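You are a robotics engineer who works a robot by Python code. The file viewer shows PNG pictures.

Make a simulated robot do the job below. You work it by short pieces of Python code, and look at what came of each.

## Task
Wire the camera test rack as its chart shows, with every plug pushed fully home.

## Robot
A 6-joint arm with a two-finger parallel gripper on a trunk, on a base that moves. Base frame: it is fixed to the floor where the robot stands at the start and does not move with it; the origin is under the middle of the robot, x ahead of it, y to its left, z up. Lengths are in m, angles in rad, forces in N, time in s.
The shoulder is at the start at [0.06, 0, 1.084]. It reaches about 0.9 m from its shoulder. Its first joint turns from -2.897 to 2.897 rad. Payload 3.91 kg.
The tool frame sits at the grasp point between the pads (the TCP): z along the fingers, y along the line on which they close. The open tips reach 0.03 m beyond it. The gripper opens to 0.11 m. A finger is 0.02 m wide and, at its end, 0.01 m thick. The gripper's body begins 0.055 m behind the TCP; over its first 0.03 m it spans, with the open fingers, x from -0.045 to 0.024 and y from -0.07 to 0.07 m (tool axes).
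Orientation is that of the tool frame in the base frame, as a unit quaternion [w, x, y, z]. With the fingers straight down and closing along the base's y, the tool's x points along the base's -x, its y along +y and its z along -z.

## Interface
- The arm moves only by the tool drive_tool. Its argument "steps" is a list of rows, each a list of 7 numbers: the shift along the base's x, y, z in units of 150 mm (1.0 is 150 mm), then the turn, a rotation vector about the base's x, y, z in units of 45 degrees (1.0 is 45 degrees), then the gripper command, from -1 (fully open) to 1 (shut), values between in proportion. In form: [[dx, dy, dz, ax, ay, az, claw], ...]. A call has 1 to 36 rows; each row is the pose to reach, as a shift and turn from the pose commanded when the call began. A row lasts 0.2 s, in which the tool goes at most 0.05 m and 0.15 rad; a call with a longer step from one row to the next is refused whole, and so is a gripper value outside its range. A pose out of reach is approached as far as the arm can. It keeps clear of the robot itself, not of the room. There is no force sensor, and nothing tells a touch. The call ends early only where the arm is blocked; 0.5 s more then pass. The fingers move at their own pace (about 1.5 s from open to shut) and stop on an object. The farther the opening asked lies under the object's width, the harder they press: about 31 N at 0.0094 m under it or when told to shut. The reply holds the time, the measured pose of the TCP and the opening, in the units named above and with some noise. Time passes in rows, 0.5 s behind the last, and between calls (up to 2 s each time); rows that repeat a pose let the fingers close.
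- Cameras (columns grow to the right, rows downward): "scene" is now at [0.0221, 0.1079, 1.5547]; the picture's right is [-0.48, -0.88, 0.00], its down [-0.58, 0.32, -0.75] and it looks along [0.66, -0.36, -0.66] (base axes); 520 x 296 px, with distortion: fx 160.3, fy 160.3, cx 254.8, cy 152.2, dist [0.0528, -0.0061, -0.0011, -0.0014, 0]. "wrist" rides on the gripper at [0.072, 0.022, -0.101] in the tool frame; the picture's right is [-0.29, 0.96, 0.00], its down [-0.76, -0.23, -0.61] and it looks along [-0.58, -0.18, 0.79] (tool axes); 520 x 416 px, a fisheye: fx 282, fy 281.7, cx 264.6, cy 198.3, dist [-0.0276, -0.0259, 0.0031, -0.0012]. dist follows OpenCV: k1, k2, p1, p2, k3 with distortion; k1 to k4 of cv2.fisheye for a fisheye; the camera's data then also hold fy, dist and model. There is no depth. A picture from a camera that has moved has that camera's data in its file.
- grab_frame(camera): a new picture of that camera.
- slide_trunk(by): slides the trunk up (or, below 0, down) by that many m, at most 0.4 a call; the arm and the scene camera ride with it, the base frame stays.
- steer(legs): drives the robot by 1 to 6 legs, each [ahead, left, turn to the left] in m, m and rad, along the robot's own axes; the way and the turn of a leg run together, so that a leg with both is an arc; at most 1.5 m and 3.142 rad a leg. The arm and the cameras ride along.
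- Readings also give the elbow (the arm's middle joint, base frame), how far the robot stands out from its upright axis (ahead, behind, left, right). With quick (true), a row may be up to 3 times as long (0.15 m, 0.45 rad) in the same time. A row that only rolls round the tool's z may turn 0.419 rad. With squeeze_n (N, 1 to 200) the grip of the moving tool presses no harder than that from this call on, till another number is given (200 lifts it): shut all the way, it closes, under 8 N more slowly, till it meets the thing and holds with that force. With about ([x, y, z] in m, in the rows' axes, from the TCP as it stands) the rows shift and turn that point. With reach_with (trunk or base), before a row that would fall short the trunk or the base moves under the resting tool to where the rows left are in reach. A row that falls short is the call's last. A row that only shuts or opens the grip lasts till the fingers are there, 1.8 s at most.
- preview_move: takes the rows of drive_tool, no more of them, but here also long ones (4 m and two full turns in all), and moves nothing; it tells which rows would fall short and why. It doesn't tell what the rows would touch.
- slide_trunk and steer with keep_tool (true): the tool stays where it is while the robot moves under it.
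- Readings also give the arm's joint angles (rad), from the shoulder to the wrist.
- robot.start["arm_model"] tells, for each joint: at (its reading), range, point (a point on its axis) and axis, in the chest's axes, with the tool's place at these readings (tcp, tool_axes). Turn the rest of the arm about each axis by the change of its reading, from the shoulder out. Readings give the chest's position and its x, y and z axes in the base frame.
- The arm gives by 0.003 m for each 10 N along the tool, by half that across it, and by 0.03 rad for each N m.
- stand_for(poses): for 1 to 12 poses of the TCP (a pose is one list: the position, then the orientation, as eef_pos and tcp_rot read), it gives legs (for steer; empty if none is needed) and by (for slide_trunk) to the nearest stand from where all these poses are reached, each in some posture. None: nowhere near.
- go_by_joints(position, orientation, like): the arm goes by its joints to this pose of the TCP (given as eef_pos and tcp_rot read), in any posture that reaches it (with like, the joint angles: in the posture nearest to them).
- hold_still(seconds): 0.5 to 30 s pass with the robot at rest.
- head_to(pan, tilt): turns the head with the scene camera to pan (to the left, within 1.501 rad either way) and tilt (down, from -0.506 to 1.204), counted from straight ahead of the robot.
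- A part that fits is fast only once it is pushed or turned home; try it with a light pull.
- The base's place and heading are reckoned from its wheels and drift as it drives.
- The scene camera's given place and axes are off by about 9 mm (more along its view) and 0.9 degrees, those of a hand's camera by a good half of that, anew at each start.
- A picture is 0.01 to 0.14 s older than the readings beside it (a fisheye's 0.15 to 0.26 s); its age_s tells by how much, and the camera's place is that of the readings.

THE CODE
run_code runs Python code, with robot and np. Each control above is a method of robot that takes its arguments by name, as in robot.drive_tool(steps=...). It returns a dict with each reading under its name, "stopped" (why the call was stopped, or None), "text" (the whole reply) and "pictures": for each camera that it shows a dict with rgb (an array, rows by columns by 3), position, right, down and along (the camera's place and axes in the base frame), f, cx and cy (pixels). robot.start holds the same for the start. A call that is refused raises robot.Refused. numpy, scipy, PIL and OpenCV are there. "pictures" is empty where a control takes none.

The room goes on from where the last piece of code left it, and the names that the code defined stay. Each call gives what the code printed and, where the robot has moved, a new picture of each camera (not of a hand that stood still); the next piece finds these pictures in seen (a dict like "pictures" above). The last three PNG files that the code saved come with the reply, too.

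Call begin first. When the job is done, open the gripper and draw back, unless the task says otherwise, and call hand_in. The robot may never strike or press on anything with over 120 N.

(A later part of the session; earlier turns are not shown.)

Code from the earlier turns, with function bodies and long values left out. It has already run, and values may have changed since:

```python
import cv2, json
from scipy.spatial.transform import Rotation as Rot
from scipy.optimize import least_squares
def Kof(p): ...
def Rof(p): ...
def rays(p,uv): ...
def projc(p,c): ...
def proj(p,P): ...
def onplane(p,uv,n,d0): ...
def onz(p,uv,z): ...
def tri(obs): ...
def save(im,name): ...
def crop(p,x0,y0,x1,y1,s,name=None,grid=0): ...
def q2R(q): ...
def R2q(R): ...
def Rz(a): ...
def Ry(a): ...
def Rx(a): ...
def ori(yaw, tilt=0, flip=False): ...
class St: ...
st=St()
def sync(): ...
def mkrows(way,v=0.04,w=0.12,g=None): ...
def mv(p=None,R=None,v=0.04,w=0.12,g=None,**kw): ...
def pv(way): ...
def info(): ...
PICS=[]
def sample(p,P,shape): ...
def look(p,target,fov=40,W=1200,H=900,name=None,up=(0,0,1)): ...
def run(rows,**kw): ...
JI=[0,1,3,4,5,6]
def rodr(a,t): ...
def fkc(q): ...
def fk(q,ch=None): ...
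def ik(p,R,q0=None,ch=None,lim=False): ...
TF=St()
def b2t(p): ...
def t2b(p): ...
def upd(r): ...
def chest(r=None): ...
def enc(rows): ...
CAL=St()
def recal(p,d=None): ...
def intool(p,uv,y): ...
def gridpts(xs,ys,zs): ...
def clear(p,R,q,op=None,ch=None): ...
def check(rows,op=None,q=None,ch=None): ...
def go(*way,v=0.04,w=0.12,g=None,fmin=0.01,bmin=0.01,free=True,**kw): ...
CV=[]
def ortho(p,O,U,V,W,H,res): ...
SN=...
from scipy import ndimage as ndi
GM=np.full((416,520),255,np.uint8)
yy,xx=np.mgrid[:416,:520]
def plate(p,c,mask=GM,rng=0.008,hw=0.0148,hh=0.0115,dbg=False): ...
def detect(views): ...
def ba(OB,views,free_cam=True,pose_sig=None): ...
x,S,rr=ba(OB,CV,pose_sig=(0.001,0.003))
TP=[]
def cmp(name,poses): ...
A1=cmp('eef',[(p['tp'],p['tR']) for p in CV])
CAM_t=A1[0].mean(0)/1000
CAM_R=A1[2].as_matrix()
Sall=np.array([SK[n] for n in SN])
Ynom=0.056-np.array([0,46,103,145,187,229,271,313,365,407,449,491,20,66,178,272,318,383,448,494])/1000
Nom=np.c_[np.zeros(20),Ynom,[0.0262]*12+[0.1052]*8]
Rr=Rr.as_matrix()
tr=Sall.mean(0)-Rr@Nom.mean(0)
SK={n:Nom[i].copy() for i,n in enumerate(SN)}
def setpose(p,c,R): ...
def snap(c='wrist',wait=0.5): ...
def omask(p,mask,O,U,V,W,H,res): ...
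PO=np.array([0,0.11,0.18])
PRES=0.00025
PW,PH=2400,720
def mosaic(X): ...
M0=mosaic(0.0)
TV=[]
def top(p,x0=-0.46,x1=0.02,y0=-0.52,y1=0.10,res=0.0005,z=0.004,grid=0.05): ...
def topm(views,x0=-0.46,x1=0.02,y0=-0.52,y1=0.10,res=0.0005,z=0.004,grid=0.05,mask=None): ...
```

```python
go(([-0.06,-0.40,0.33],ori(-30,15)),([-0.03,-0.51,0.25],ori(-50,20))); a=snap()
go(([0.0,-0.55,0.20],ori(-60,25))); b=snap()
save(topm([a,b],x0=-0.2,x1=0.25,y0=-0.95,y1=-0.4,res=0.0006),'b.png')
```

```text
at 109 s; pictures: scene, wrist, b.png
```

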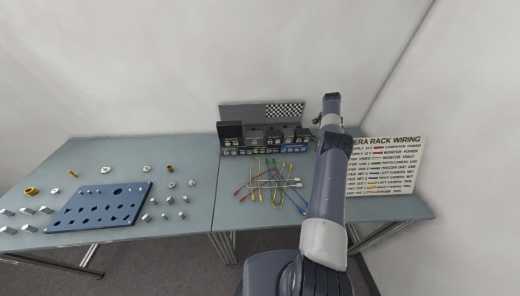

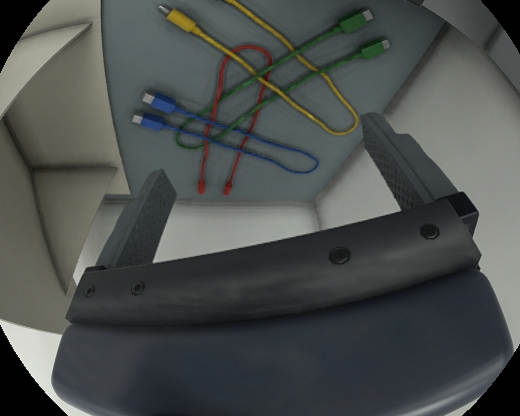

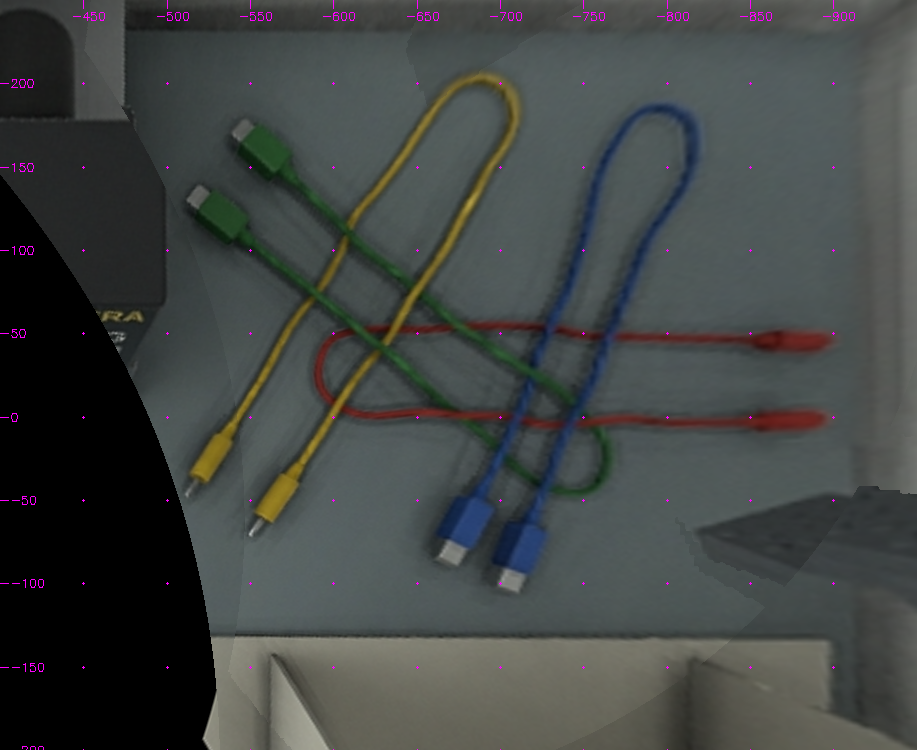

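```python
P2V=[a,b]
go(([-0.03,-0.51,0.27],ori(-50,20)),([-0.08,-0.36,0.33],ori(-20,15)),([-0.2,-0.25,0.3],ori(0,15)))
upd(robot.slide_trunk(by=-0.17,keep_tool=True)); sync(); print(chest()[0])
# panel texture features for locating the hand
MG=M0.astype(np.float32).mean(2)
def mpix(P): return ((PO[1]-P[1])/PRES,(PO[2]-P[2])/PRES)
FE=[]
for n in SN:
    c=SK[n]
    FE.append((c+[0,0,0.0205],0.014,0.006))
    for sy in(-1,1):
        for sz in(-1,1): FE.append((c+[0,sy*0.0130,sz*0.0100],0.0052,0.0046))
for y,z in [(0.06,0.065),(0.035,0.065),(0.008,0.065),(-0.125,0.065),(-0.155,0.065),(-0.18,0.065),(-0.335,0.065),(-0.37,0.065),(-0.405,0.065),(0.03,0.144),(-0.005,0.144),(-0.09,0.144),(-0.12,0.144),(-0.15,0.144),(-0.215,0.144),(-0.255,0.144),(-0.327,0.144)]:
    FE.append((np.array([0,y,z]),0.014,0.007))
def locate(p,mask=None,rng=0.005,verbose=False,it=2):
    mask=GM if mask is None else mask
    c0=p['position'].copy();R0=Rof(p); gimg=dict(p,rgb=p['rgb'].astype(np.float32).mean(2))
    for k in range(it):
        X=[];U=[];Wt=[]; m=int((rng if k==0 else 0.0015)/PRES)
        for c,hw,hh in FE:
            dist=np.linalg.norm(c-p['position'])
            if dist>0.36: continue
            cor=proj(p,[c+[0,a*hw,b*hh] for a in(-1,0,1) for b in (-1,0,1)]).round().astype(int)
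            if (cor<0).any() or (cor[:,0]>519).any() or (cor[:,1]>415).any() or (mask[cor[:,1],cor[:,0]]==0).any(): continue
            u,v=[int(round(t)) for t in mpix(c)];a,b=int(hw/PRES),int(hh/PRES)
            t=MG[v-b:v+b+1,u-a:u+a+1]; c=PO+[0,-u*PRES,-v*PRES]
            o=ortho(gimg,c+[0,(a+m)*PRES,(b+m)*PRES],[0,-1,0],[0,0,-1],2*(a+m)+1,2*(b+m)+1,PRES)
            s=cv2.matchTemplate(o,t,cv2.TM_CCOEFF_NORMED); y,x=np.unravel_index(s.argmax(),s.shape)
            if s.max()<(0.8 if hw>0.01 else 0.93) or not(0<x<2*m and 0<y<2*m): continue
            dx=0.5*(s[y,x-1]-s[y,x+1])/(s[y,x-1]-2*s[y,x]+s[y,x+1]);dy=0.5*(s[y-1,x]-s[y+1,x])/(s[y-1,x]-2*s[y,x]+s[y+1,x])
            X.append(c);U.append(proj(p,c+[0,-(x+dx-m)*PRES,-(y+dy-m)*PRES])[0]);Wt.append(1 if hw>0.01 else 0.7)
        if len(X)<5: p['loc']=(len(X),None); return False
        X=np.array(X);U=np.array(U);Wt=np.array(Wt)[:,None]
        def res(d):
            R=Rot.from_rotvec(d[3:]).as_matrix()@R0
            return np.r_[((projc(p,(X-c0-d[:3])@R)-U)*Wt).ravel(),d[:3]/0.002*0.15,d[3:]/0.002*0.15]
        r=least_squares(res,np.zeros(6),loss='cauchy',f_scale=0.3,x_scale=0.001); d=r.x
        setpose(p,c0+d[:3],Rot.from_rotvec(d[3:]).as_matrix()@R0)
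    p['loc']=(len(X),round(float(np.median(np.abs(r.fun[:-6]))),3))
    if verbose: print('loc',p['loc'],'shift',(d[:3]*1000).round(2),np.degrees(d[3:]).round(2))
    return True
GV=[]
for p,R in [([-0.09,-0.215,0.055],ori(0,25)),([-0.07,-0.215,0.06],ori(60,15)),([-0.07,-0.25,0.06],ori(-60,15)),([-0.075,-0.27,0.06],ori(0,12))]:
    go((p,R)); a=snap(); locate(a,verbose=True); GV.append(a)
save(np.hstack([look(a,[-0.075,-0.235,0.005],45,500,500) for a in GV[:3]]),'a.png')
```

```text
[-0.7408 -0.2191  0.1152]
loc (24, 0.024) shift [ 0.84 -0.13  0.38] [-0.08 -0.01 -0.07]
Traceback (most recent call last):
  File "code21", line 45, in <module>
    go((p,R)); a=snap(); locate(a,verbose=True); GV.append(a)
    ~~^^^^^^^
  File "code13", line 32, in go
    raise RuntimeError('unsafe '+str(c))
RuntimeError: unsafe {'fing': (0.0026, 'rack'), 'body': (-0.0052, 'rack'), 'wrist': (0.0329, 'rack'), 'arm': (0.0707, 'rack'), 'jm': 0.779, 'err': 0.0, 'dq': 0.18, 'q': array([ 0.04,  0.9 ,  0.  ,  0.91,  0.25,  1.23, -1.19])}
at 118 s; pictures: scene, wrist
```

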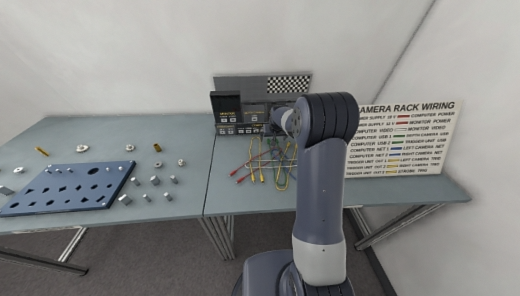

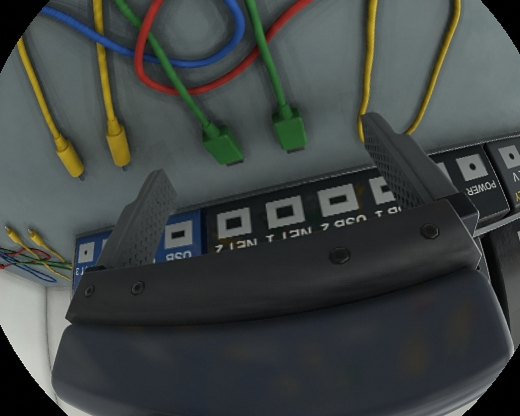

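```python
for p,R in [([-0.11,-0.235,0.06],ori(50,15)),([-0.11,-0.245,0.06],ori(-50,15)),([-0.075,-0.27,0.06],ori(0,12)),([-0.07,-0.22,0.12],ori(0,5))]:
    try:
        go((p,R)); a=snap(); locate(a,verbose=True); GV.append(a)
    except RuntimeError as ex: print(ex)
save(np.vstack([np.hstack([look(a,[-0.068,-0.217,0.005],32,500,400) for a in GV[:3]]),np.hstack([look(a,[-0.11,-0.315,0.005],40,500,400) for a in GV[1:4]])]),'a.png')
```

```text
loc (11, 0.036) shift [1.78 0.17 0.98] [-0.07 -0.05  0.06]
loc (11, 0.017) shift [-0.51  0.2  -0.41] [ 0.08 -0.01 -0.09]
loc (15, 0.025) shift [0.69 1.17 0.21] [-0.21 -0.03  0.36]
loc (35, 0.035) shift [ 0.27 -1.64 -1.63] [ 0.07 -0.01  0.31]
at 128 s; pictures: scene, wrist, a.png
```

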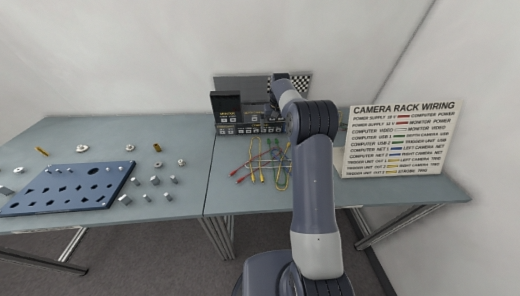

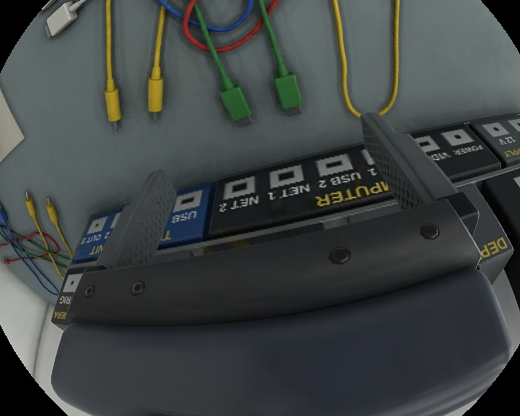

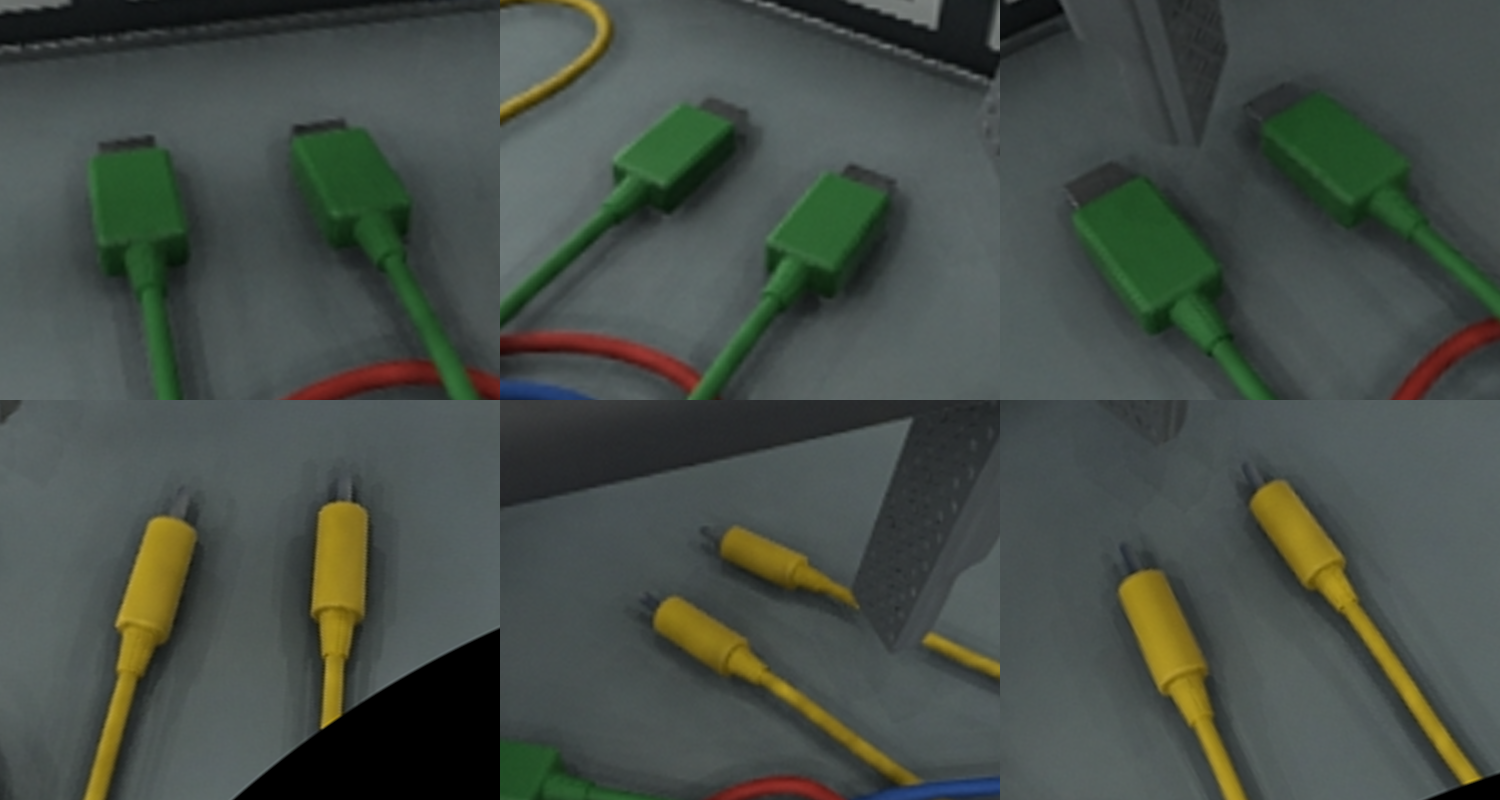

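```python
PT={'g':dict(k='box',L=.030,W=.017,H=.009,tl=.010,tw=.012,th=.0045,a=[-.6,1,-.45]),
    'w':dict(k='box',L=.030,W=.022,H=.011,tl=.008,tw=.014,th=.0045,a=[.6,.2,.2]),
    'b':dict(k='box',L=.030,W=.016,H=.014,tl=.012,tw=.0117,th=.008,a=[-.6,-.45,1]),
    'y':dict(k='cyl',L=.028,W=.013,H=.013,tl=.014,tw=.0035,th=.0035,a=[.55,.5,-1]),
    'r':dict(k='cyl',L=.028,W=.013,H=.013,tl=.010,tw=.0055,th=.0055,a=[1.1,-.5,-.5])}
_an=np.linspace(0,2*np.pi,24,endpoint=False)
def ring(x,r): return np.c_[np.full(24,x),r*np.cos(_an),r*np.sin(_an)]
def bodypts(t,L=None,W=None,H=None):
    L=L or t['L'];W=W or t['W'];H=H or t['H'];b=0.0006
    if t['k']=='cyl': return np.r_[ring(0,W/2-b),ring(-b,W/2),ring(-L/2,W/2),ring(-L+b,W/2),ring(-L,W/2-b)]
    return np.r_[gridpts([0,-L],[-W/2+b,W/2-b],[-H/2+b,H/2-b]),gridpts([-b,-L/2,-L+b],[-W/2,W/2],[-H/2+b,H/2-b]),gridpts([-b,-L/2,-L+b],[-W/2+b,W/2-b],[-H/2,H/2])]
def bootpts(t): return np.r_[ring(-t['L'],0.0042),ring(-t['L']-0.014,0.003)]
def tippts(t):
    if t['k']=='cyl': return np.r_[ring(0,t['tw']/2),ring(t['tl'],t['tw']/2)]
    return gridpts([0,t['tl']],[-t['tw']/2,t['tw']/2],[-t['th']/2,t['th']/2])
def hull(uv):
    i=cv2.convexHull(uv.astype(np.float32),returnPoints=False).ravel(); h=uv[i]
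    e=np.roll(h,-1,0)-h; l=np.linalg.norm(e,axis=1); k=l>1e-6; h=h[k];e=e[k];l=l[k]
    n=np.c_[e[:,1],-e[:,0]]/l[:,None]; n*=np.sign(((h-h.mean(0))*n).sum(1))[:,None]
    return h,e,l,n
def sdist(H,pts): return ((pts[:,None]-H[0][None])*H[3][None]).sum(2).max(1)
def feat(p,c):
    if 'f_'+c not in p: p['f_'+c]=p['rgb'].astype(float)@np.array(PT[c]['a'])
    return p['f_'+c]
def edges(p,c,P,R,dims,rng,mask):
    t=dict(PT[c],**dims); H=hull(proj(p,P+bodypts(t)@R.T)); h,e,l,n=H
    cum=np.r_[0,np.cumsum(l)]; s=np.arange(0,cum[-1],1.0); i=np.searchsorted(cum,s,side='right')-1
    pt=h[i]+e[i]*((s-cum[i])/l[i])[:,None]; nn=n[i]
    ok=sdist(hull(proj(p,P+bootpts(t)@R.T)),pt)>1.5
    ts=np.arange(-rng-1,rng+1.01,0.25); S=pt[:,None]+nn[:,None]*ts[None,:,None]
    mk=ndi.map_coordinates(mask,[S[...,1],S[...,0]],order=0)
    ok&=mk[:,np.abs(ts)<=1.5].min(1)>0
    pr=ndi.map_coordinates(feat(p,c),[S[...,1],S[...,0]],order=1); d=-np.gradient(ndi.gaussian_filter1d(pr,1.5,axis=1),axis=1)*4
    dw=d*np.exp(-0.5*(ts/(rng*1.0))**2); j=dw.argmax(1); w_=np.maximum(d-0.5*d[np.arange(len(j)),j][:,None],0)*(np.abs(np.arange(len(ts))[None]-j[:,None])<=6)
    off=(w_*ts).sum(1)/np.maximum(w_.sum(1),1e-6); ok&=(d[np.arange(len(j)),j]>3.5)&(np.abs(off)<rng)
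    return (pt+nn*off[:,None])[ok],len(pt)
def fitplug(views,c,P,R,sig=(0.01,0.01,0.001,2,2,20),dims=False,rngs=(6,4,2.5,2),masks=None,frame=None):
    # sig: prior sigmas along plug x,y,z (m) and about plug x,y,z (deg)
    t=PT[c]; P0=np.array(P,float);R0=R.copy(); x=np.zeros(9); sg=np.r_[sig[:3],np.radians(sig[3:]),[0.003 if dims else 1e-6]*3]
    if t['k']=='cyl': sg[3]=1e-4
    def un(x):
        x=x*sg
        return P0+R0@x[:3],R0@Rot.from_rotvec(x[3:6]).as_matrix(),dict(L=t['L']+x[6],W=t['W']+x[7],H=t['H']+x[8])
    for rng in rngs:
        E=[edges(p,c,*un(x),rng,p.get('mask',GM)) for p in views]
        def res(x):
            P,R,d=un(x); B=P+bodypts(t,**d)@R.T
            return np.concatenate([sdist(hull(proj(p,B)),e[0]) for p,e in zip(views,E) if len(e[0])]+[x*0.5])
        r=least_squares(res,x,loss='soft_l1' if rng>3 else 'cauchy',f_scale=0.5,diff_step=None); x=r.x
    P,R,d=un(x)
    return dict(c=c,P=P,R=R,dims=d,n=[(len(e[0]),e[1]) for e in E],rms=float(np.median(np.abs(r.fun[:-9]))),E=E,ypr=Rot.from_matrix(R).as_euler('ZYX',degrees=True),x=x*sg)
def show(p,fits,ctr=None,half=45,s=5,flip=True,extra=None):
    ctr=np.mean([f['P']-0.012*f['R'][:,0] for f in fits],0) if ctr is None else ctr
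    u,v=proj(p,ctr)[0].round().astype(int); x0,y0=u-half,v-half
    im=cv2.copyMakeBorder(p['rgb'],300,300,300,300,0)[y0+300:y0+300+2*half,x0+300:x0+300+2*half]
    o=cv2.resize(im,None,fx=s,fy=s,interpolation=cv2.INTER_CUBIC); o=(255*(o/255.)**0.75).astype(np.uint8)
    def dr(pts,col):
        h=hull(proj(p,pts))[0]; cv2.polylines(o,[(((h-[x0,y0]+.5)*s-.5)*16).astype(np.int32)],True,col,1,cv2.LINE_AA,4)
    for f in fits:
        t=dict(PT[f['c']],**f.get('dims',{})); dr(f['P']+bodypts(t)@f['R'].T,(255,0,255)); dr(f['P']+tippts(t)@f['R'].T,(0,255,255))
    for e in (extra or []): dr(e,(255,255,0))
    return np.ascontiguousarray(o[::-1,::-1]) if flip else o
def pf(f): print(f['c'],'P',(f['P']*1000).round(2),'ypr',f['ypr'].round(1),'dims',{k:round(float(v)*1000,2) for k,v in f['dims'].items()},f['n'],round(f['rms'],2))
FS=[]
for c,P,yaw in [('g',[-0.051,-0.195,0.0045],0),('g',[-0.053,-0.237,0.0045],0),('y',[-0.087,-0.305,0.0065],-25),('y',[-0.104,-0.345,0.0065],-25)]:
    f=fitplug(GV,c,P,Rz(yaw),sig=(.01,.01,.005,5,5,20),dims=True,rngs=(8,6,4,2.5,2)); pf(f); FS.append(f)
save(np.vstack([np.hstack([show(p,[FS[k]],half=40,s=4) for p in GV[:4]]) for k in (0,2)]),'a.png')
```

```text
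g P [ -53.18 -194.61    5.14] ypr [-0.2  1.7  2.3] dims {'L': 26.49, 'W': 16.22, 'H': 8.83} [(110, 128), (92, 113), (129, 147), (47, 133), (95, 109)] 0.29
g P [ -55.64 -236.09    5.23] ypr [ 2.1  3.2 -1.2] dims {'L': 26.31, 'W': 15.77, 'H': 9.58} [(109, 126), (106, 123), (119, 136), (122, 139), (94, 107)] 0.41
y P [ -87.12 -302.34    6.04] ypr [-28.2  -0.2   0. ] dims {'L': 27.74, 'W': 11.56, 'H': 13.0} [(88, 106), (115, 135), (87, 104), (112, 131), (76, 91)] 0.26
y P [ -94.56 -343.47    5.7 ] ypr [-23.6  -0.6  -0. ] dims {'L': 27.91, 'W': 11.45, 'H': 13.0} [(79, 96), (114, 133), (78, 93), (102, 120), (71, 85)] 0.26
at 128 s; pictures: a.png
```

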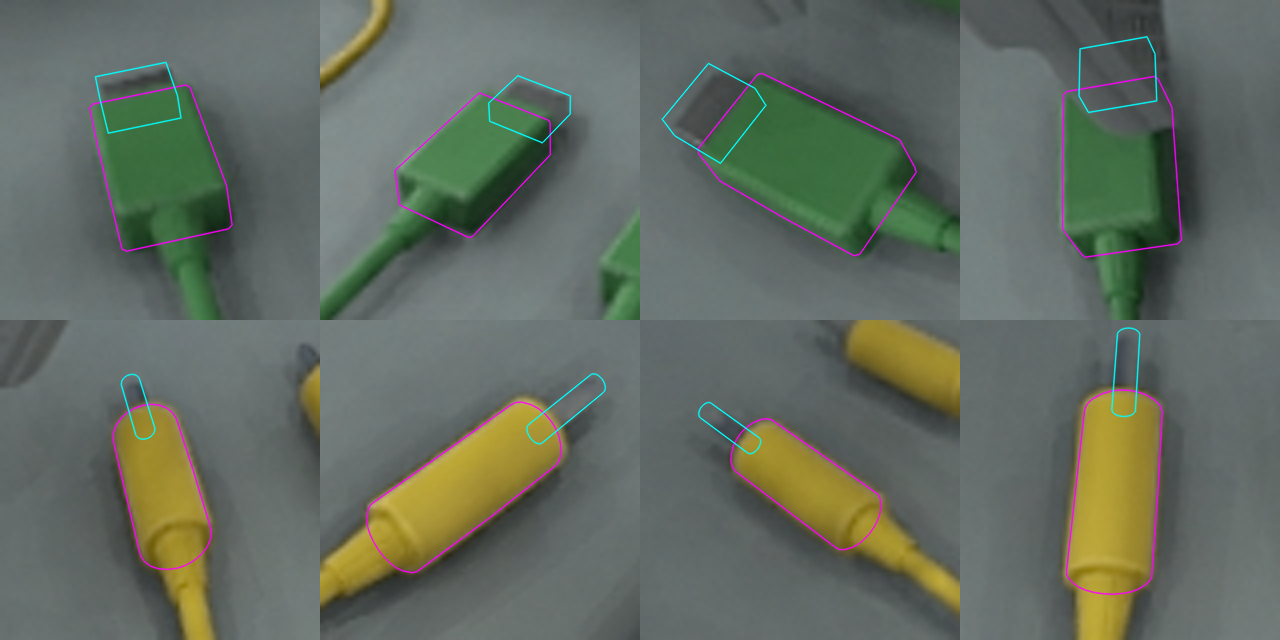

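```python
def gcmd(op): return float(np.clip(1-2*op/0.11,-1,1))
def grip(op,n=1,**kw):
    g=1. if op<=0 else gcmd(op)
    return run([(st.p,st.R,g)]*n,**kw)
go(([-0.33,0.03,0.10],ori(0,-10)))
FV=[]
for op in (0.11,0.07,0.03,0.014,0.0):
    grip(op); a=snap(wait=0.8); FV.append(a); print(op,st.r['opening'])
def toolcam(p): return setpose(dict(p),CAM_t.copy(),CAM_R.copy())
def fingbox(op,s,z0=-0.03,z1=0.03): return gridpts([-0.01,0.01],[s*op/2,s*(op/2+0.01)],[z0,z1])
ims=[]
for a in FV[2:]:
    o=crop(a,205,105,345,255,4,grid=10); op=a['rd']['opening']
    for s_ in(-1,1):
        for q in proj(toolcam(a),fingbox(op,s_,0.01)): cv2.circle(o,tuple(((q-[205,105]+.5)*4).astype(int).tolist()),2,(255,0,0),-1)
    ims.append((255*(o/255.)**0.7).astype(np.uint8))
save(np.hstack(ims),'a.png')
```

```text
0.11 0.1099
0.07 0.0702
0.03 0.0297
0.014 0.0138
0.0 0.0
at 138 s; pictures: scene, wrist, a.png
```

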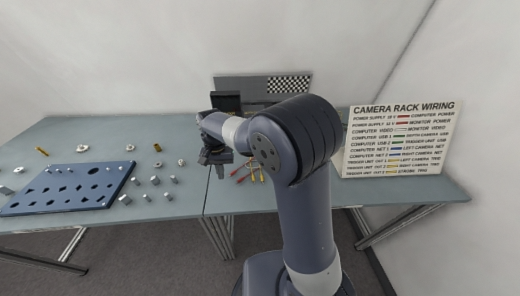

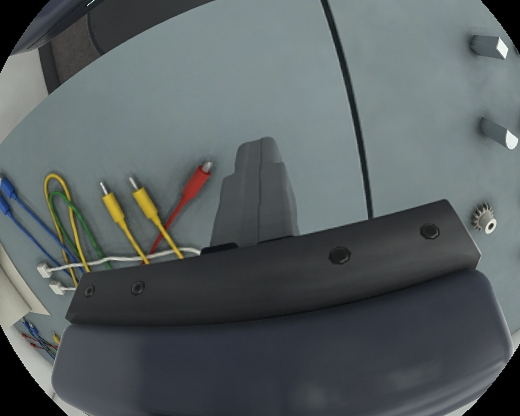

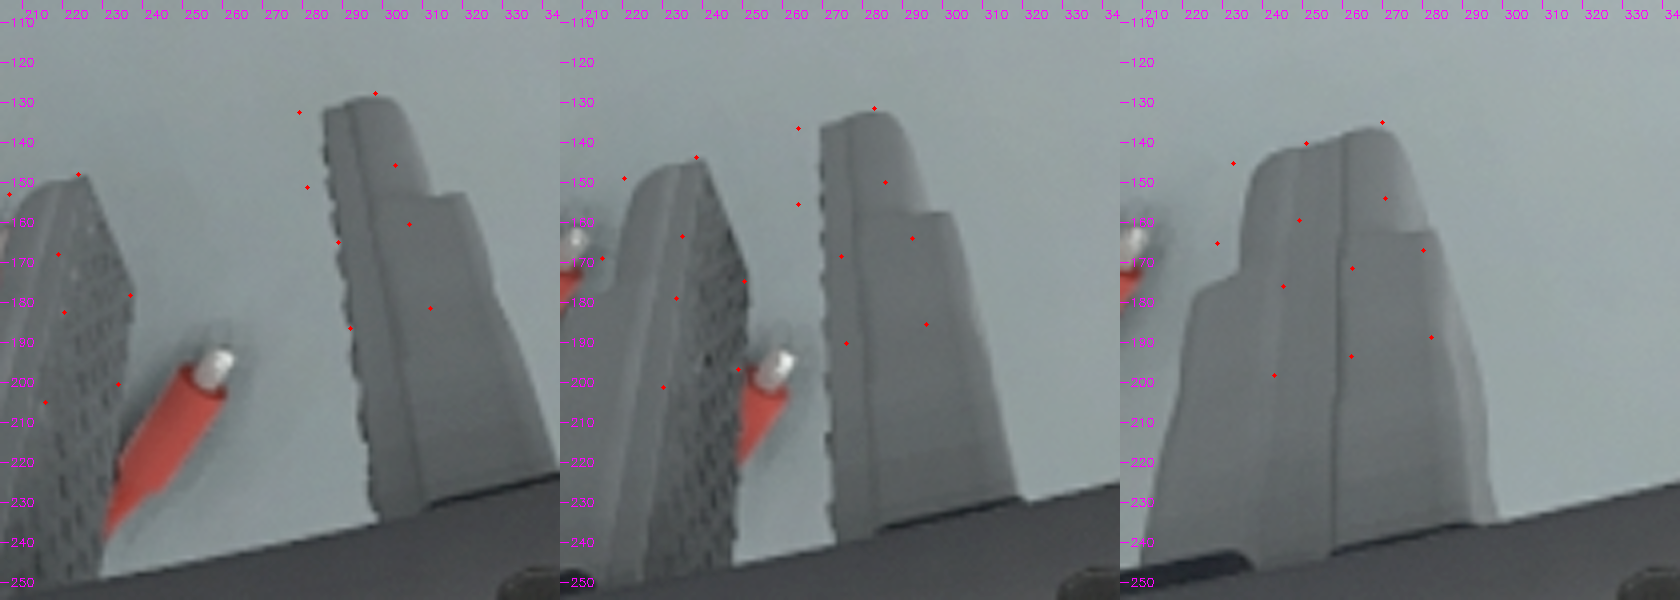

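```python
ims=[]
for a in FV:
    op=a['rd']['opening']; row=[]
    for s_ in (1,-1):
        yc=s_*op/2
        o=ortho(toolcam(a),[0.01,yc+0.016,-0.02],[0,-1,0],[0,0,1],160,290,0.0002).astype(float).mean(2)
        o=np.clip((o-np.percentile(o,3))/(np.percentile(o,97)-np.percentile(o,3))*255,0,255).astype(np.uint8); o=np.dstack([o]*3)
        o[::6,80]=(255,0,0); o[250,::6]=(255,0,0); row.append(o)
    ims.append(np.hstack(row))
save(np.hstack(ims),'a.png')
for a in FV:
    op=a['rd']['opening']; out=[]
    for s_ in (1,-1):
        o=ortho(toolcam(a),[0.01,s_*op/2-s_*0.004,0.012],[0,s_,0],[0,0,1],120,120,0.0001).astype(float).mean(2).mean(0)
        out.append(o[::5].round().astype(int).tolist())
    print(op,out[0]);print('     ',out[1])
```

```text
0.1099 [40, 28, 33, 49, 61, 68, 73, 72, 65, 54, 49, 48, 50, 61, 69, 69, 69, 71, 70, 62, 55, 59, 65, 69]
      [78, 78, 78, 78, 78, 76, 73, 71, 70, 70, 71, 75, 80, 82, 80, 77, 74, 72, 71, 70, 69, 70, 75, 83]
0.0702 [135, 135, 135, 135, 136, 136, 135, 137, 137, 121, 91, 73, 65, 71, 79, 80, 80, 80, 80, 72, 67, 71, 76, 80]
      [89, 89, 89, 88, 86, 83, 79, 78, 77, 77, 78, 82, 88, 90, 88, 85, 82, 80, 79, 79, 78, 77, 81, 92]
0.0297 [119, 119, 119, 119, 119, 119, 119, 119, 118, 117, 118, 119, 113, 80, 62, 68, 70, 70, 71, 70, 64, 61, 66, 71]
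      [85, 80, 75, 72, 71, 73, 76, 75, 73, 72, 72, 72, 77, 83, 83, 79, 74, 72, 71, 71, 70, 69, 67, 67]
0.0138 [119, 119, 120, 120, 120, 120, 120, 120, 119, 120, 121, 123, 121, 100, 71, 74, 73, 74, 75, 74, 69, 68, 71, 74]
      [94, 84, 74, 64, 64, 68, 76, 77, 74, 74, 74, 74, 79, 85, 85, 81, 77, 74, 73, 73, 72, 71, 69, 67]
0.0 [79, 80, 82, 84, 86, 87, 84, 81, 81, 81, 81, 82, 81, 80, 80, 80, 82, 79, 71, 72, 79, 82, 83, 84]
      [82, 80, 80, 80, 81, 82, 81, 81, 81, 81, 84, 87, 86, 84, 82, 80, 79, 78, 78, 77, 74, 72, 83, 109]
at 138 s; pictures: a.png
```

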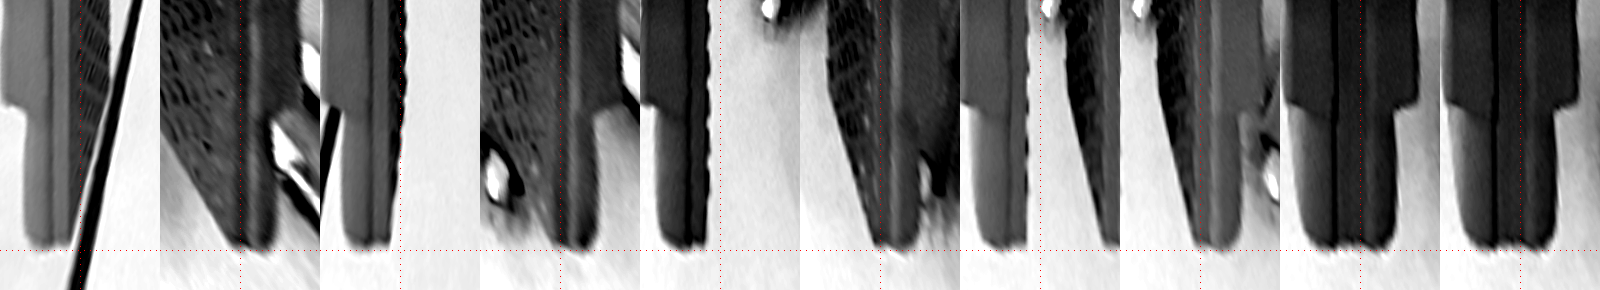

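```python
OFF=np.array([0,0.0018,0]); CAM_t=CAM_t-OFF
def upd(r):
    st.r=r; st.mR=TF.R.T@q2R(r['tcp_rot']); st.mp=b2t(r['eef_pos'])+st.mR@OFF; return r
def enc(rows): return [[*map(float,TF.R@((p-R@OFF)-(st.p-st.R@OFF))/.15),*map(float,TF.R@Rot.from_matrix(R@st.R.T).as_rotvec()/(np.pi/4)),float(g)] for p,R,g in rows]
upd(st.r); sync()
PT['g'].update(L=.0265,W=.016,H=.009,tl=.010); PT['y'].update(L=.028,W=.012,H=.012,tl=.014)
BAR=np.full((416,520),255,np.uint8)
cv2.fillPoly(BAR,[np.array([(0,416),(0,300),(78,268),(160,257),(270,235),(396,209),(450,194),(480,230),(520,260),(520,416)])],0)
BAR[np.hypot(xx-264.6,yy-198.3)>268]=0; BAR[:3]=0;BAR[:,:3]=0;BAR[:,-3:]=0
_tc=toolcam(FV[0])
def gmask(op):
    m=BAR.copy()
    for s_ in(-1,1):
        for pts in (gridpts([-0.0105,0.0105],[s_*op/2,s_*(op/2+0.0105)],[0.03,0.0]),np.r_[gridpts([-0.0105,0.0105],[s_*op/2,s_*(op/2+0.015)],[0.002]),gridpts([-0.012,0.012],[s_*op/2,s_*(op/2+0.018)],[-0.045])]):
            cv2.fillConvexPoly(m,hull(proj(_tc,pts))[0].round().astype(np.int32),0)
    return cv2.erode(m,np.ones((3,3),np.uint8))
def shot(wait=0.6,loc=True,verbose=False):
    a=snap(wait=wait); a['mask']=gmask(st.r['opening']); a['ok']=False
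    if loc and a['position'][0]>-0.36: a['ok']=locate(a,a['mask'],verbose=verbose)
    return a
TILT=28; TIPZ=0.0295
def grasp_pose(P,yaw,tilt=None,back=0.0225,zlow=0.0012):
    R=ori(yaw,TILT if tilt is None else tilt); corner=np.array([P[0],P[1],zlow])-back*Rz(yaw)[:,0]
    return corner-R@np.array([0.01,0,TIPZ]),R
def goerr(a,p,R):
    return p-a['vp'],Rot.from_matrix(R@a['vR'].T).as_rotvec()
def nudge(dp,dr=(0,0,0),v=0.01,**kw):
    return run(mkrows([(st.p+np.array(dp,float),Rot.from_rotvec(dr).as_matrix()@st.R)],v,0.06),**kw)
def servo(p,R,tol=0.0004,atol=0.6,n=4,gain=0.9,verbose=True):
    for i in range(n):
        a=shot(); e,r=goerr(a,p,R)
        if verbose: print('  servo',(e*1000).round(2),np.degrees(r).round(2),a.get('loc'))
        if (np.abs(e).max()<tol and np.degrees(np.abs(r).max())<atol) or i==n-1: return a
        nudge(e*gain,r*gain)
f=FS[0]; gp,gR=grasp_pose(f['P'],f['ypr'][0])
grip(0.03)
go((gp+[-0.03,0,0.07],gR),(gp+[0,0,0.02],gR))
a=servo(gp+[0,0,0.02],gR)
f=fitplug([a],'g',[f['P'][0],f['P'][1],0.0045],Rz(f['ypr'][0]),sig=(.005,.005,.0003,1,1,10)); pf(f)
save(show(a,[f],half=70,s=4),'a.png')
```

```text
servo [-3.28 -0.34  1.05] [-0.19  0.35 -0.01] (32, 0.02)
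  servo [-0.41  0.26 -0.12] [-0.26 -0.25 -0.02] (27, 0.025)
  servo [0.98 1.85 0.48] [ 0.4   0.19 -0.01] (25, 0.023)
  servo [-0.14 -0.42 -0.28] [-0.07  0.14  0.04] (32, 0.021)
g P [ -52.87 -194.84    4.61] ypr [0.1 0.3 0.2] dims {'L': 26.5, 'W': 16.0, 'H': 9.0} [(117, 135)] 0.1
at 145 s; pictures: scene, wrist, a.png
```

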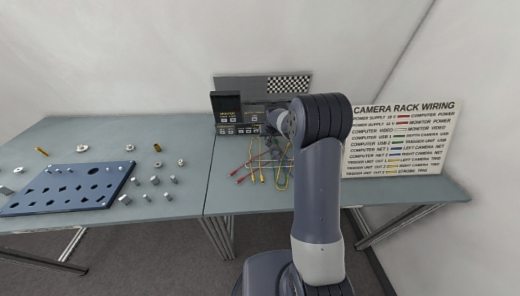

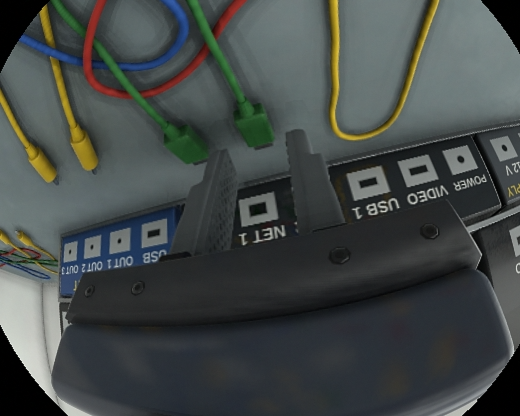

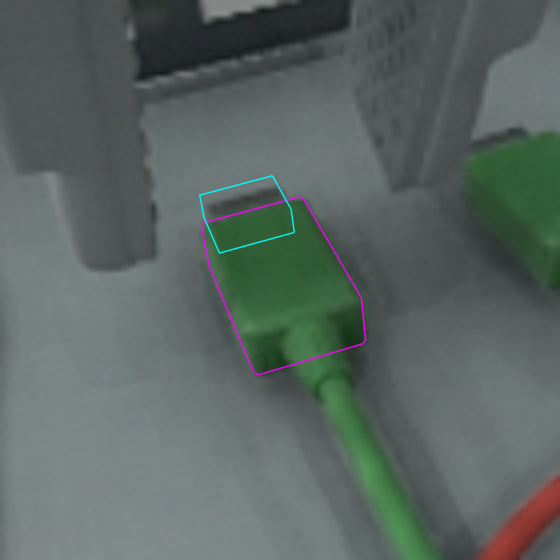

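```python
def tipof(a): return a['vp']+a['vR']@np.array([-0.02,0,0.04])
nudge([0,0,0.006]); a0=shot(); c0=st.p.copy()
for d in [(0,0,0),(0,.5,0),(0,.5,0),(0,.5,0),(0,.5,0),(0,-.5,0),(0,-.5,0),(0,-.5,0),(0,-.5,0),(0,0,.5),(0,0,.5),(0,0,.5),(0,0,-.5),(0,0,-.5),(0,0,-.5),(1,0,0),(1,0,0),(3,0,0),(3,0,0),(-1,0,0),(-1,0,0),(-6,0,0),(6,0,0),(-6,0,0)]:
    nudge(np.array(d)/1000); a=shot()
    print(d,'cmd',((st.p-c0)*1000).round(1),'err',((tipof(a)-tipof(a0)-(st.p-c0))*1000).round(2),'rot',np.degrees(Rot.from_matrix(a['vR']@st.R.T).as_rotvec()).round(2),'meas',((a['tp']-a['vp'])*1000).round(1),a['rd']['chest position'])
```

```text
(0, 0, 0) cmd [0. 0. 0.] err [ 0.01  0.02 -0.25] rot [ 0.2  -0.41  0.02] meas [-0.2  0.6 -0.5] [0.1791, -0.3788, 0.9648]
(0, 0.5, 0) cmd [0.  0.5 0. ] err [-0.65  1.26 -0.19] rot [ 0.12 -0.4   0.07] meas [ 0.5 -1.  -1. ] [0.1791, -0.3788, 0.9648]
(0, 0.5, 0) cmd [0. 1. 0.] err [-0.53  1.14 -0.39] rot [ 0.11 -0.4   0.06] meas [-0.4 -0.6  0.2] [0.1791, -0.3788, 0.9648]
(0, 0.5, 0) cmd [0.  1.5 0. ] err [-0.51  0.61 -0.32] rot [ 0.11 -0.4   0.06] meas [-0.5 -0.5  0. ] [0.1791, -0.3788, 0.9648]
(0, 0.5, 0) cmd [0. 2. 0.] err [ 0.32  0.58 -0.56] rot [ 0.17 -0.44  0.07] meas [-1.4 -0.5  0.5] [0.1791, -0.3788, 0.9648]
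(0, -0.5, 0) cmd [0.  1.5 0. ] err [ 0.11  0.55 -0.43] rot [ 0.15 -0.38  0.  ] meas [-1.  -0.6 -0.3] [0.1791, -0.3788, 0.9648]
(0, -0.5, 0) cmd [0. 1. 0.] err [ 0.14  1.06 -0.41] rot [ 0.15 -0.38  0.  ] meas [-1.  -0.6 -0.3] [0.1791, -0.3788, 0.9648]
(0, -0.5, 0) cmd [0.  0.5 0. ] err [-0.13  0.47 -1.01] rot [ 0.14 -0.36  0.07] meas [-0.2  1.   1.1] [0.1791, -0.3788, 0.9648]
(0, -0.5, 0) cmd [0. 0. 0.] err [ 0.52  0.44 -1.44] rot [ 0.13 -0.36  0.01] meas [0.6 0.1 2. ] [0.1791, -0.3788, 0.9648]
(0, 0, 0.5) cmd [0.  0.  0.5] err [ 0.19  0.2  -0.28] rot [ 0.21 -0.41 -0.  ] meas [-0.6 -0.3 -1. ] [0.1791, -0.3788, 0.9648]
(0, 0, 0.5) cmd [0. 0. 1.] err [ 0.21  0.13 -0.82] rot [ 0.2  -0.41 -0.01] meas [-0.6 -0.2 -1. ] [0.1791, -0.3788, 0.9648]
(0, 0, 0.5) cmd [0.  0.  1.5] err [ 0.63 -0.4  -0.85] rot [ 0.05 -0.37  0.04] meas [-1.  -0.5 -0.1] [0.1791, -0.3788, 0.9648]
(0, 0, -0.5) cmd [0. 0. 1.] err [ 0.47  0.28 -1.16] rot [ 0.2  -0.41  0.07] meas [-0.4 -0.4  0.1] [0.1791, -0.3788, 0.9648]
(0, 0, -0.5) cmd [0.  0.  0.5] err [ 0.5   0.28 -0.59] rot [ 0.2  -0.42  0.08] meas [-0.4 -0.4 -0. ] [0.1791, -0.3788, 0.9648]
(0, 0, -0.5) cmd [0. 0. 0.] err [ 0.03  0.03 -0.82] rot [ 0.12 -0.36 -0.06] meas [-0.1  0.9 -0. ] [0.1791, -0.3788, 0.9648]
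(1, 0, 0) cmd [1. 0. 0.] err [-0.09 -0.1  -1.07] rot [ 0.1  -0.39  0.02] meas [ 0.1  0.5 -0.2] [0.1791, -0.3788, 0.9648]
(1, 0, 0) cmd [2. 0. 0.] err [-1.41  0.39 -0.63] rot [ 0.12 -0.37  0.1 ] meas [ 2.3  1.2 -0.7] [0.1791, -0.3788, 0.9648]
(3, 0, 0) cmd [5. 0. 0.] err [-0.16  0.51 -1.05] rot [ 0.17 -0.37  0.05] meas [-1.7  1.2  0.7] [0.1791, -0.3788, 0.9648]
(3, 0, 0) cmd [8. 0. 0.] err [ 0.05  0.46 -1.68] rot [ 0.19 -0.44 -0.03] meas [0.3 0.4 0.2] [0.1791, -0.3788, 0.9648]
(-1, 0, 0) cmd [7. 0. 0.] err [-1.05  0.92 -1.74] rot [ 0.1  -0.38 -0.01] meas [ 2.  -1.2  1.2] [0.1791, -0.3788, 0.9648]
(-1, 0, 0) cmd [6. 0. 0.] err [0.39 1.15 0.24] rot [ 0.15 -0.34  0.04] meas [-2.2 -2.2 -1.9] [0.1791, -0.3788, 0.9648]
(-6, 0, 0) cmd [0. 0. 0.] err [-1.41  0.33 -1.16] rot [ 0.15 -0.44  0.05] meas [ 1.8 -0.3  0.3] [0.1791, -0.3788, 0.9648]
(6, 0, 0) cmd [6. 0. 0.] err [-0.18  0.35 -0.98] rot [ 0.16 -0.41  0.08] meas [ 0.5  0.6 -1. ] [0.1791, -0.3788, 0.9648]
(-6, 0, 0) cmd [0. 0. 0.] err [-0.53  0.6  -0.65] rot [ 0.19 -0.41  0.04] meas [0.1 0.2 0.1] [0.1791, -0.3788, 0.9648]
at 172 s; pictures: scene, wrist
```

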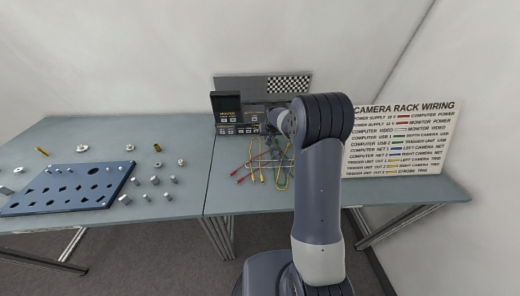

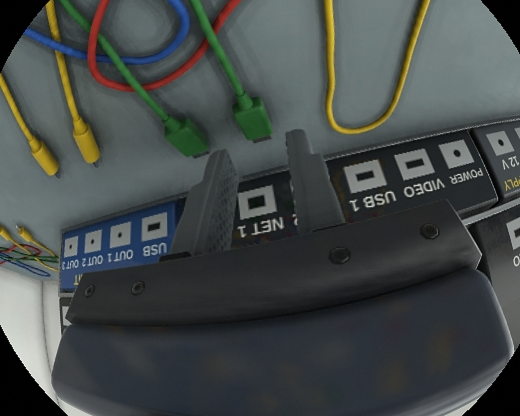

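```python
U=np.radians(0.1)
seq=PICS[-25:]; ch=chest(seq[0]['rd']); q0=np.array(seq[0]['rd']['joint angles'])
def ikp(p,R,q,ch):
    c,C=ch; p=C.T@(np.array(p)-c);R=C.T@R; q=np.array(q,float)
    for it in range(8):
        pp,RR,pts,axs=fkc(q); e=np.r_[p-pp,0.3*Rot.from_matrix(R@RR.T).as_rotvec()]
        q[JI]+=np.linalg.solve(np.r_[np.cross(axs,pp-pts).T,0.3*axs.T],e)
    return q
for a in seq:
    qc=ikp(a['cp'],a['cR'],q0,ch); qv=ikp(a['vp'],a['vR'],q0,ch); qr=np.array(a['rd']['joint angles'])
    print(((qc-q0)[JI]/U).round(1),((qr-q0)[JI]/U).round(1),((qv-q0)[JI]/U).round(1))
```

```text
[-2.8 -3.5  1.4 -4.4  6.3  5.5] [0. 0. 0. 0. 0. 0.] [-0.2 -1.3 -0.9  0.2  2.   0.1]
[-2.8 -3.5  1.4 -4.4  6.3  5.5] [0. 0. 0. 0. 0. 0.] [-0.2 -1.1 -0.8  0.2  1.8  0.1]
[-3.4 -3.5  1.3 -4.9  6.4  6.3] [-1.1 -1.1  0.  -0.6  1.1  1.1] [-2.4 -1.9  0.5 -2.4  1.5  3.4]
[-4.  -3.5  1.2 -5.3  6.4  7.2] [-1.1 -1.1  0.6 -0.6  1.1  2.3] [-2.9 -1.5  0.2 -2.9  1.4  4.3]
[-4.6 -3.4  1.2 -5.7  6.5  8. ] [-1.1 -1.1  0.6 -0.6  1.1  2.3] [-2.8 -1.6  0.1 -2.9  1.6  4.2]
[-5.1 -3.4  1.1 -6.2  6.5  8.9] [-1.7 -1.1  0.6 -1.7  1.1  3.4] [-3.  -0.4 -1.3 -2.1  1.3  3.9]
[-4.6 -3.4  1.2 -5.7  6.5  8. ] [-1.1 -1.1  0.6 -0.6  0.   2.3] [-2.7 -0.6 -1.5 -2.6  2.4  4.6]
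[-4.  -3.5  1.2 -5.3  6.4  7.2] [-1.1  0.   0.6 -0.6  0.   2.3] [-2.7 -0.6 -1.6 -2.6  2.4  4.6]
[-3.4 -3.5  1.3 -4.9  6.4  6.3] [-1.1 -1.1  0.6 -0.6  0.   1.1] [-1.4 -0.5 -0.6 -1.2  1.5  1.6]
[-2.8 -3.5  1.4 -4.4  6.3  5.5] [ 0.   0.  -1.1  0.   1.1  0. ] [-0.9  0.7 -1.8 -1.4  1.5  1.8]
[-2.8 -3.9  1.1 -4.4  7.   5.4] [ 0.  -1.1  0.   0.   1.1 -0.6] [-0.4 -1.2 -1.5  0.   2.6  0.7]
[-2.8 -4.3  0.8 -4.3  7.7  5.4] [ 0.  -1.1  0.   0.   1.1 -0.6] [-0.3 -1.2 -1.5 -0.   2.5  0.7]
[-2.8 -4.7  0.5 -4.3  8.4  5.3] [ 1.1 -1.1 -1.1  1.1  2.9 -1.7] [-0.2 -0.9 -3.1 -1.8  4.3  0.9]
[-2.8 -4.3  0.8 -4.3  7.7  5.4] [ 1.1 -1.1 -1.1  0.   1.1 -0.6] [-0.3 -0.6 -1.9  0.5  2.2 -0.4]
[-2.8 -3.9  1.1 -4.4  7.   5.4] [ 1.1 -1.1 -1.1  0.   1.1 -0.6] [-0.3 -0.6 -1.9  0.5  2.3 -0.5]
[-2.8 -3.5  1.4 -4.4  6.3  5.5] [0. 0. 0. 0. 0. 0.] [-0.7 -0.5 -1.  -2.1  1.9  2.9]
[-2.8 -2.2 -1.  -4.3  7.3  5.3] [ 1.1  1.1 -2.3  0.   1.1 -0.6] [-0.4  0.8 -2.6 -1.3  1.9  1.1]
[-2.7 -0.8 -3.3 -4.2  8.3  5.1] [ 0.   1.7 -4.   0.   1.7  0. ] [-0.6  0.1 -2.3 -0.6  2.5  0.1]
[ -2.5   3.2 -10.4  -3.9  11.3   4.6] [  0.    5.7 -10.9   0.    5.2   0. ] [ -0.5   6.2 -12.1  -0.    6.2   0.1]
[ -2.3   7.3 -17.5  -3.6  14.3   4.1] [  1.1  10.9 -18.9   1.1   8.   -1.7] [ -0.4  10.9 -18.8  -0.3   7.5   1.1]
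[ -2.4   6.  -15.2  -3.7  13.3   4.3] [  0.    9.2 -16.    0.    6.9  -0.6] [ -1.3   8.3 -14.4  -2.2   6.4   2.8]
[ -2.5   4.6 -12.8  -3.8  12.3   4.5] [  1.1   6.9 -13.2   1.1   5.7  -1.7] [ -1.2   7.5 -17.   -0.7  10.1   1.1]
[-2.8 -3.5  1.4 -4.4  6.3  5.5] [ 0.  -1.1  0.6  0.   0.   0. ] [-0.7 -2.4  3.4 -0.9 -1.5  1.2]
[ -2.5   4.6 -12.8  -3.8  12.3   4.5] [  0.    8.  -14.3   0.    5.7  -0.6] [ -0.2   7.4 -14.1   0.3   6.5  -0.7]
[-2.8 -3.5  1.4 -4.4  6.3  5.5] [-1.1 -1.1  0.6 -0.6  0.   1.1] [-0.9 -1.5  0.7 -0.5  0.7  1.2]
at 172 s; pictures: none, as the robot has not moved
```

```python
PT['g']['tl']=0.009
gp,gR=grasp_pose(f['P'],f['ypr'][0])
a=shot(); e,r=goerr(a,gp,gR); nudge(e+[0,0,0.003],r,v=0.01)
a=shot(); e,r=goerr(a,gp,gR); print(e*1000); nudge(e)
a1=shot(); print(goerr(a1,gp,gR)[0]*1000)
f1=fitplug([a1],'g',f['P'],f['R'],sig=(.005,.005,.0003,1,1,10)); pf(f1)
grip(0); a2=shot(); print(st.r['opening'],goerr(a2,gp,gR)[0]*1000)
f2=fitplug([a2],'g',f1['P'],f1['R'],sig=(.002,.002,.0005,2,2,3)); pf(f2)
def inhand(a,f): return a['vR'].T@(f['P']-a['vp']),a['vR'].T@f['R']
print(inhand(a2,f2)[0]*1000)
save(np.hstack([show(a1,[f1],half=55,s=5),show(a2,[f2],half=55,s=5)]),'a.png')
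```

```text
[-0.3258  0.3602 -2.1887]
[-0.0352 -0.7549 -1.1834]
g P [ -51.85 -194.8     4.28] ypr [ 0.2 -0.5 -0.1] dims {'L': 26.5, 'W': 16.0, 'H': 9.0} [(119, 140)] 0.16
0.016 [-0.4464 -0.0492 -0.9196]
g P [ -53.92 -194.04    4.52] ypr [1.9 0.8 0.4] dims {'L': 26.5, 'W': 16.0, 'H': 9.0} [(36, 142)] 0.14
[-9.6472  0.8397 37.2489]
at 177 s; pictures: scene, wrist, a.png
```

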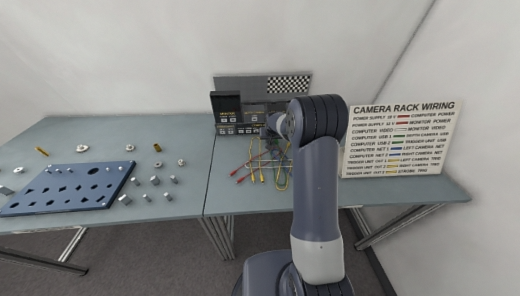

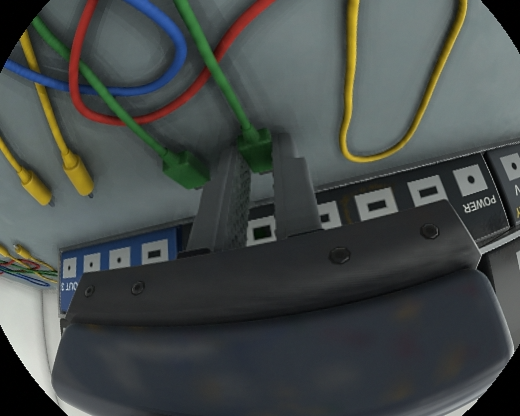

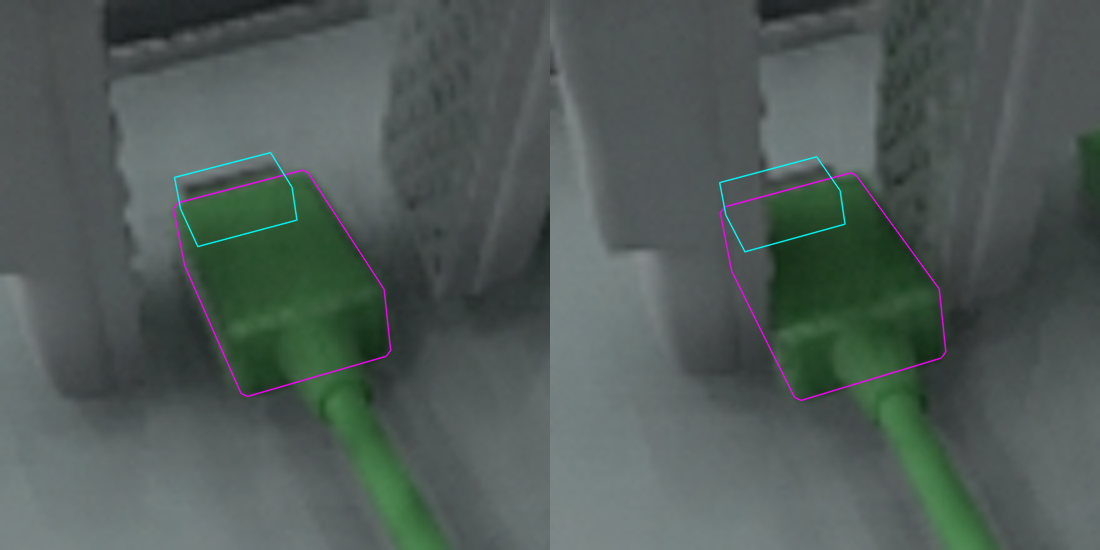

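```python
PT['g'].update(H=0.0098,W=0.0165,L=0.0265)
H=St()
def sethold(c,a,P,zc=None,pitch=0):
    # plug lying flat at grasp: yaw and side position come from the fingers
    R=a['vR']; yv=R[:,1]; xv=np.cross(yv,[0,0,1]); xv/=np.linalg.norm(xv); Rp=np.c_[xv,yv,np.cross(xv,yv)]@Ry(pitch)
    Pw=np.array([P[0],P[1],PT[c]['H']/2 if zc is None else zc]); t=R.T@(Pw-a['vp']); t[1]=0
    H.c=c;H.t=t;H.R=R.T@Rp;H.ref=a
def held(a): return dict(c=H.c,P=a['vp']+a['vR']@H.t,R=a['vR']@H.R)
def toolfor(P,Rp=np.eye(3)):
    R=Rp@H.R.T; return np.array(P)-R@H.t,R
def tipnow(a): h=held(a); return h['P']+h['R'][:,0]*PT[H.c]['tl']
def showh(a,half=42,s=5,sock=None):
    ex=None
    if sock: ex=[SK[sock]+tippts(PT[H.c])*[0,1,1]]
    return show(a,[held(a)],half=half,s=s,extra=ex)
sethold('g',a2,[-0.0529,-0.1948],0.005); print(H.t*1000)
sk='USB2'
tp,tR=toolfor(SK[sk]+[-0.009-0.008,0,0])
go((st.p+[0,0,0.022],None),(tp+[-0.01,0,0],tR),v=0.012,fmin=0.0)
a3=servo(tp,tR,tol=0.0006,n=3)
print(st.r['opening'],(tipnow(a3)-SK[sk])*1000)
save(np.hstack([showh(a2),showh(a3,sock=sk)]),'a.png')
```

```text
[-10.7815   0.      37.3028]
  servo [11.77 -0.11 -0.2 ] [-0.05 -0.05 -0.34] (29, 0.027)
  servo [1.76 0.66 0.16] [ 0.08 -0.07 -0.22] (40, 0.026)
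  servo [0.21 0.44 1.26] [ 0.03 -0.1   0.14] (39, 0.028)
0.016 [-8.2619 -0.5423 -1.3229]
at 182 s; pictures: scene, wrist, a.png
```

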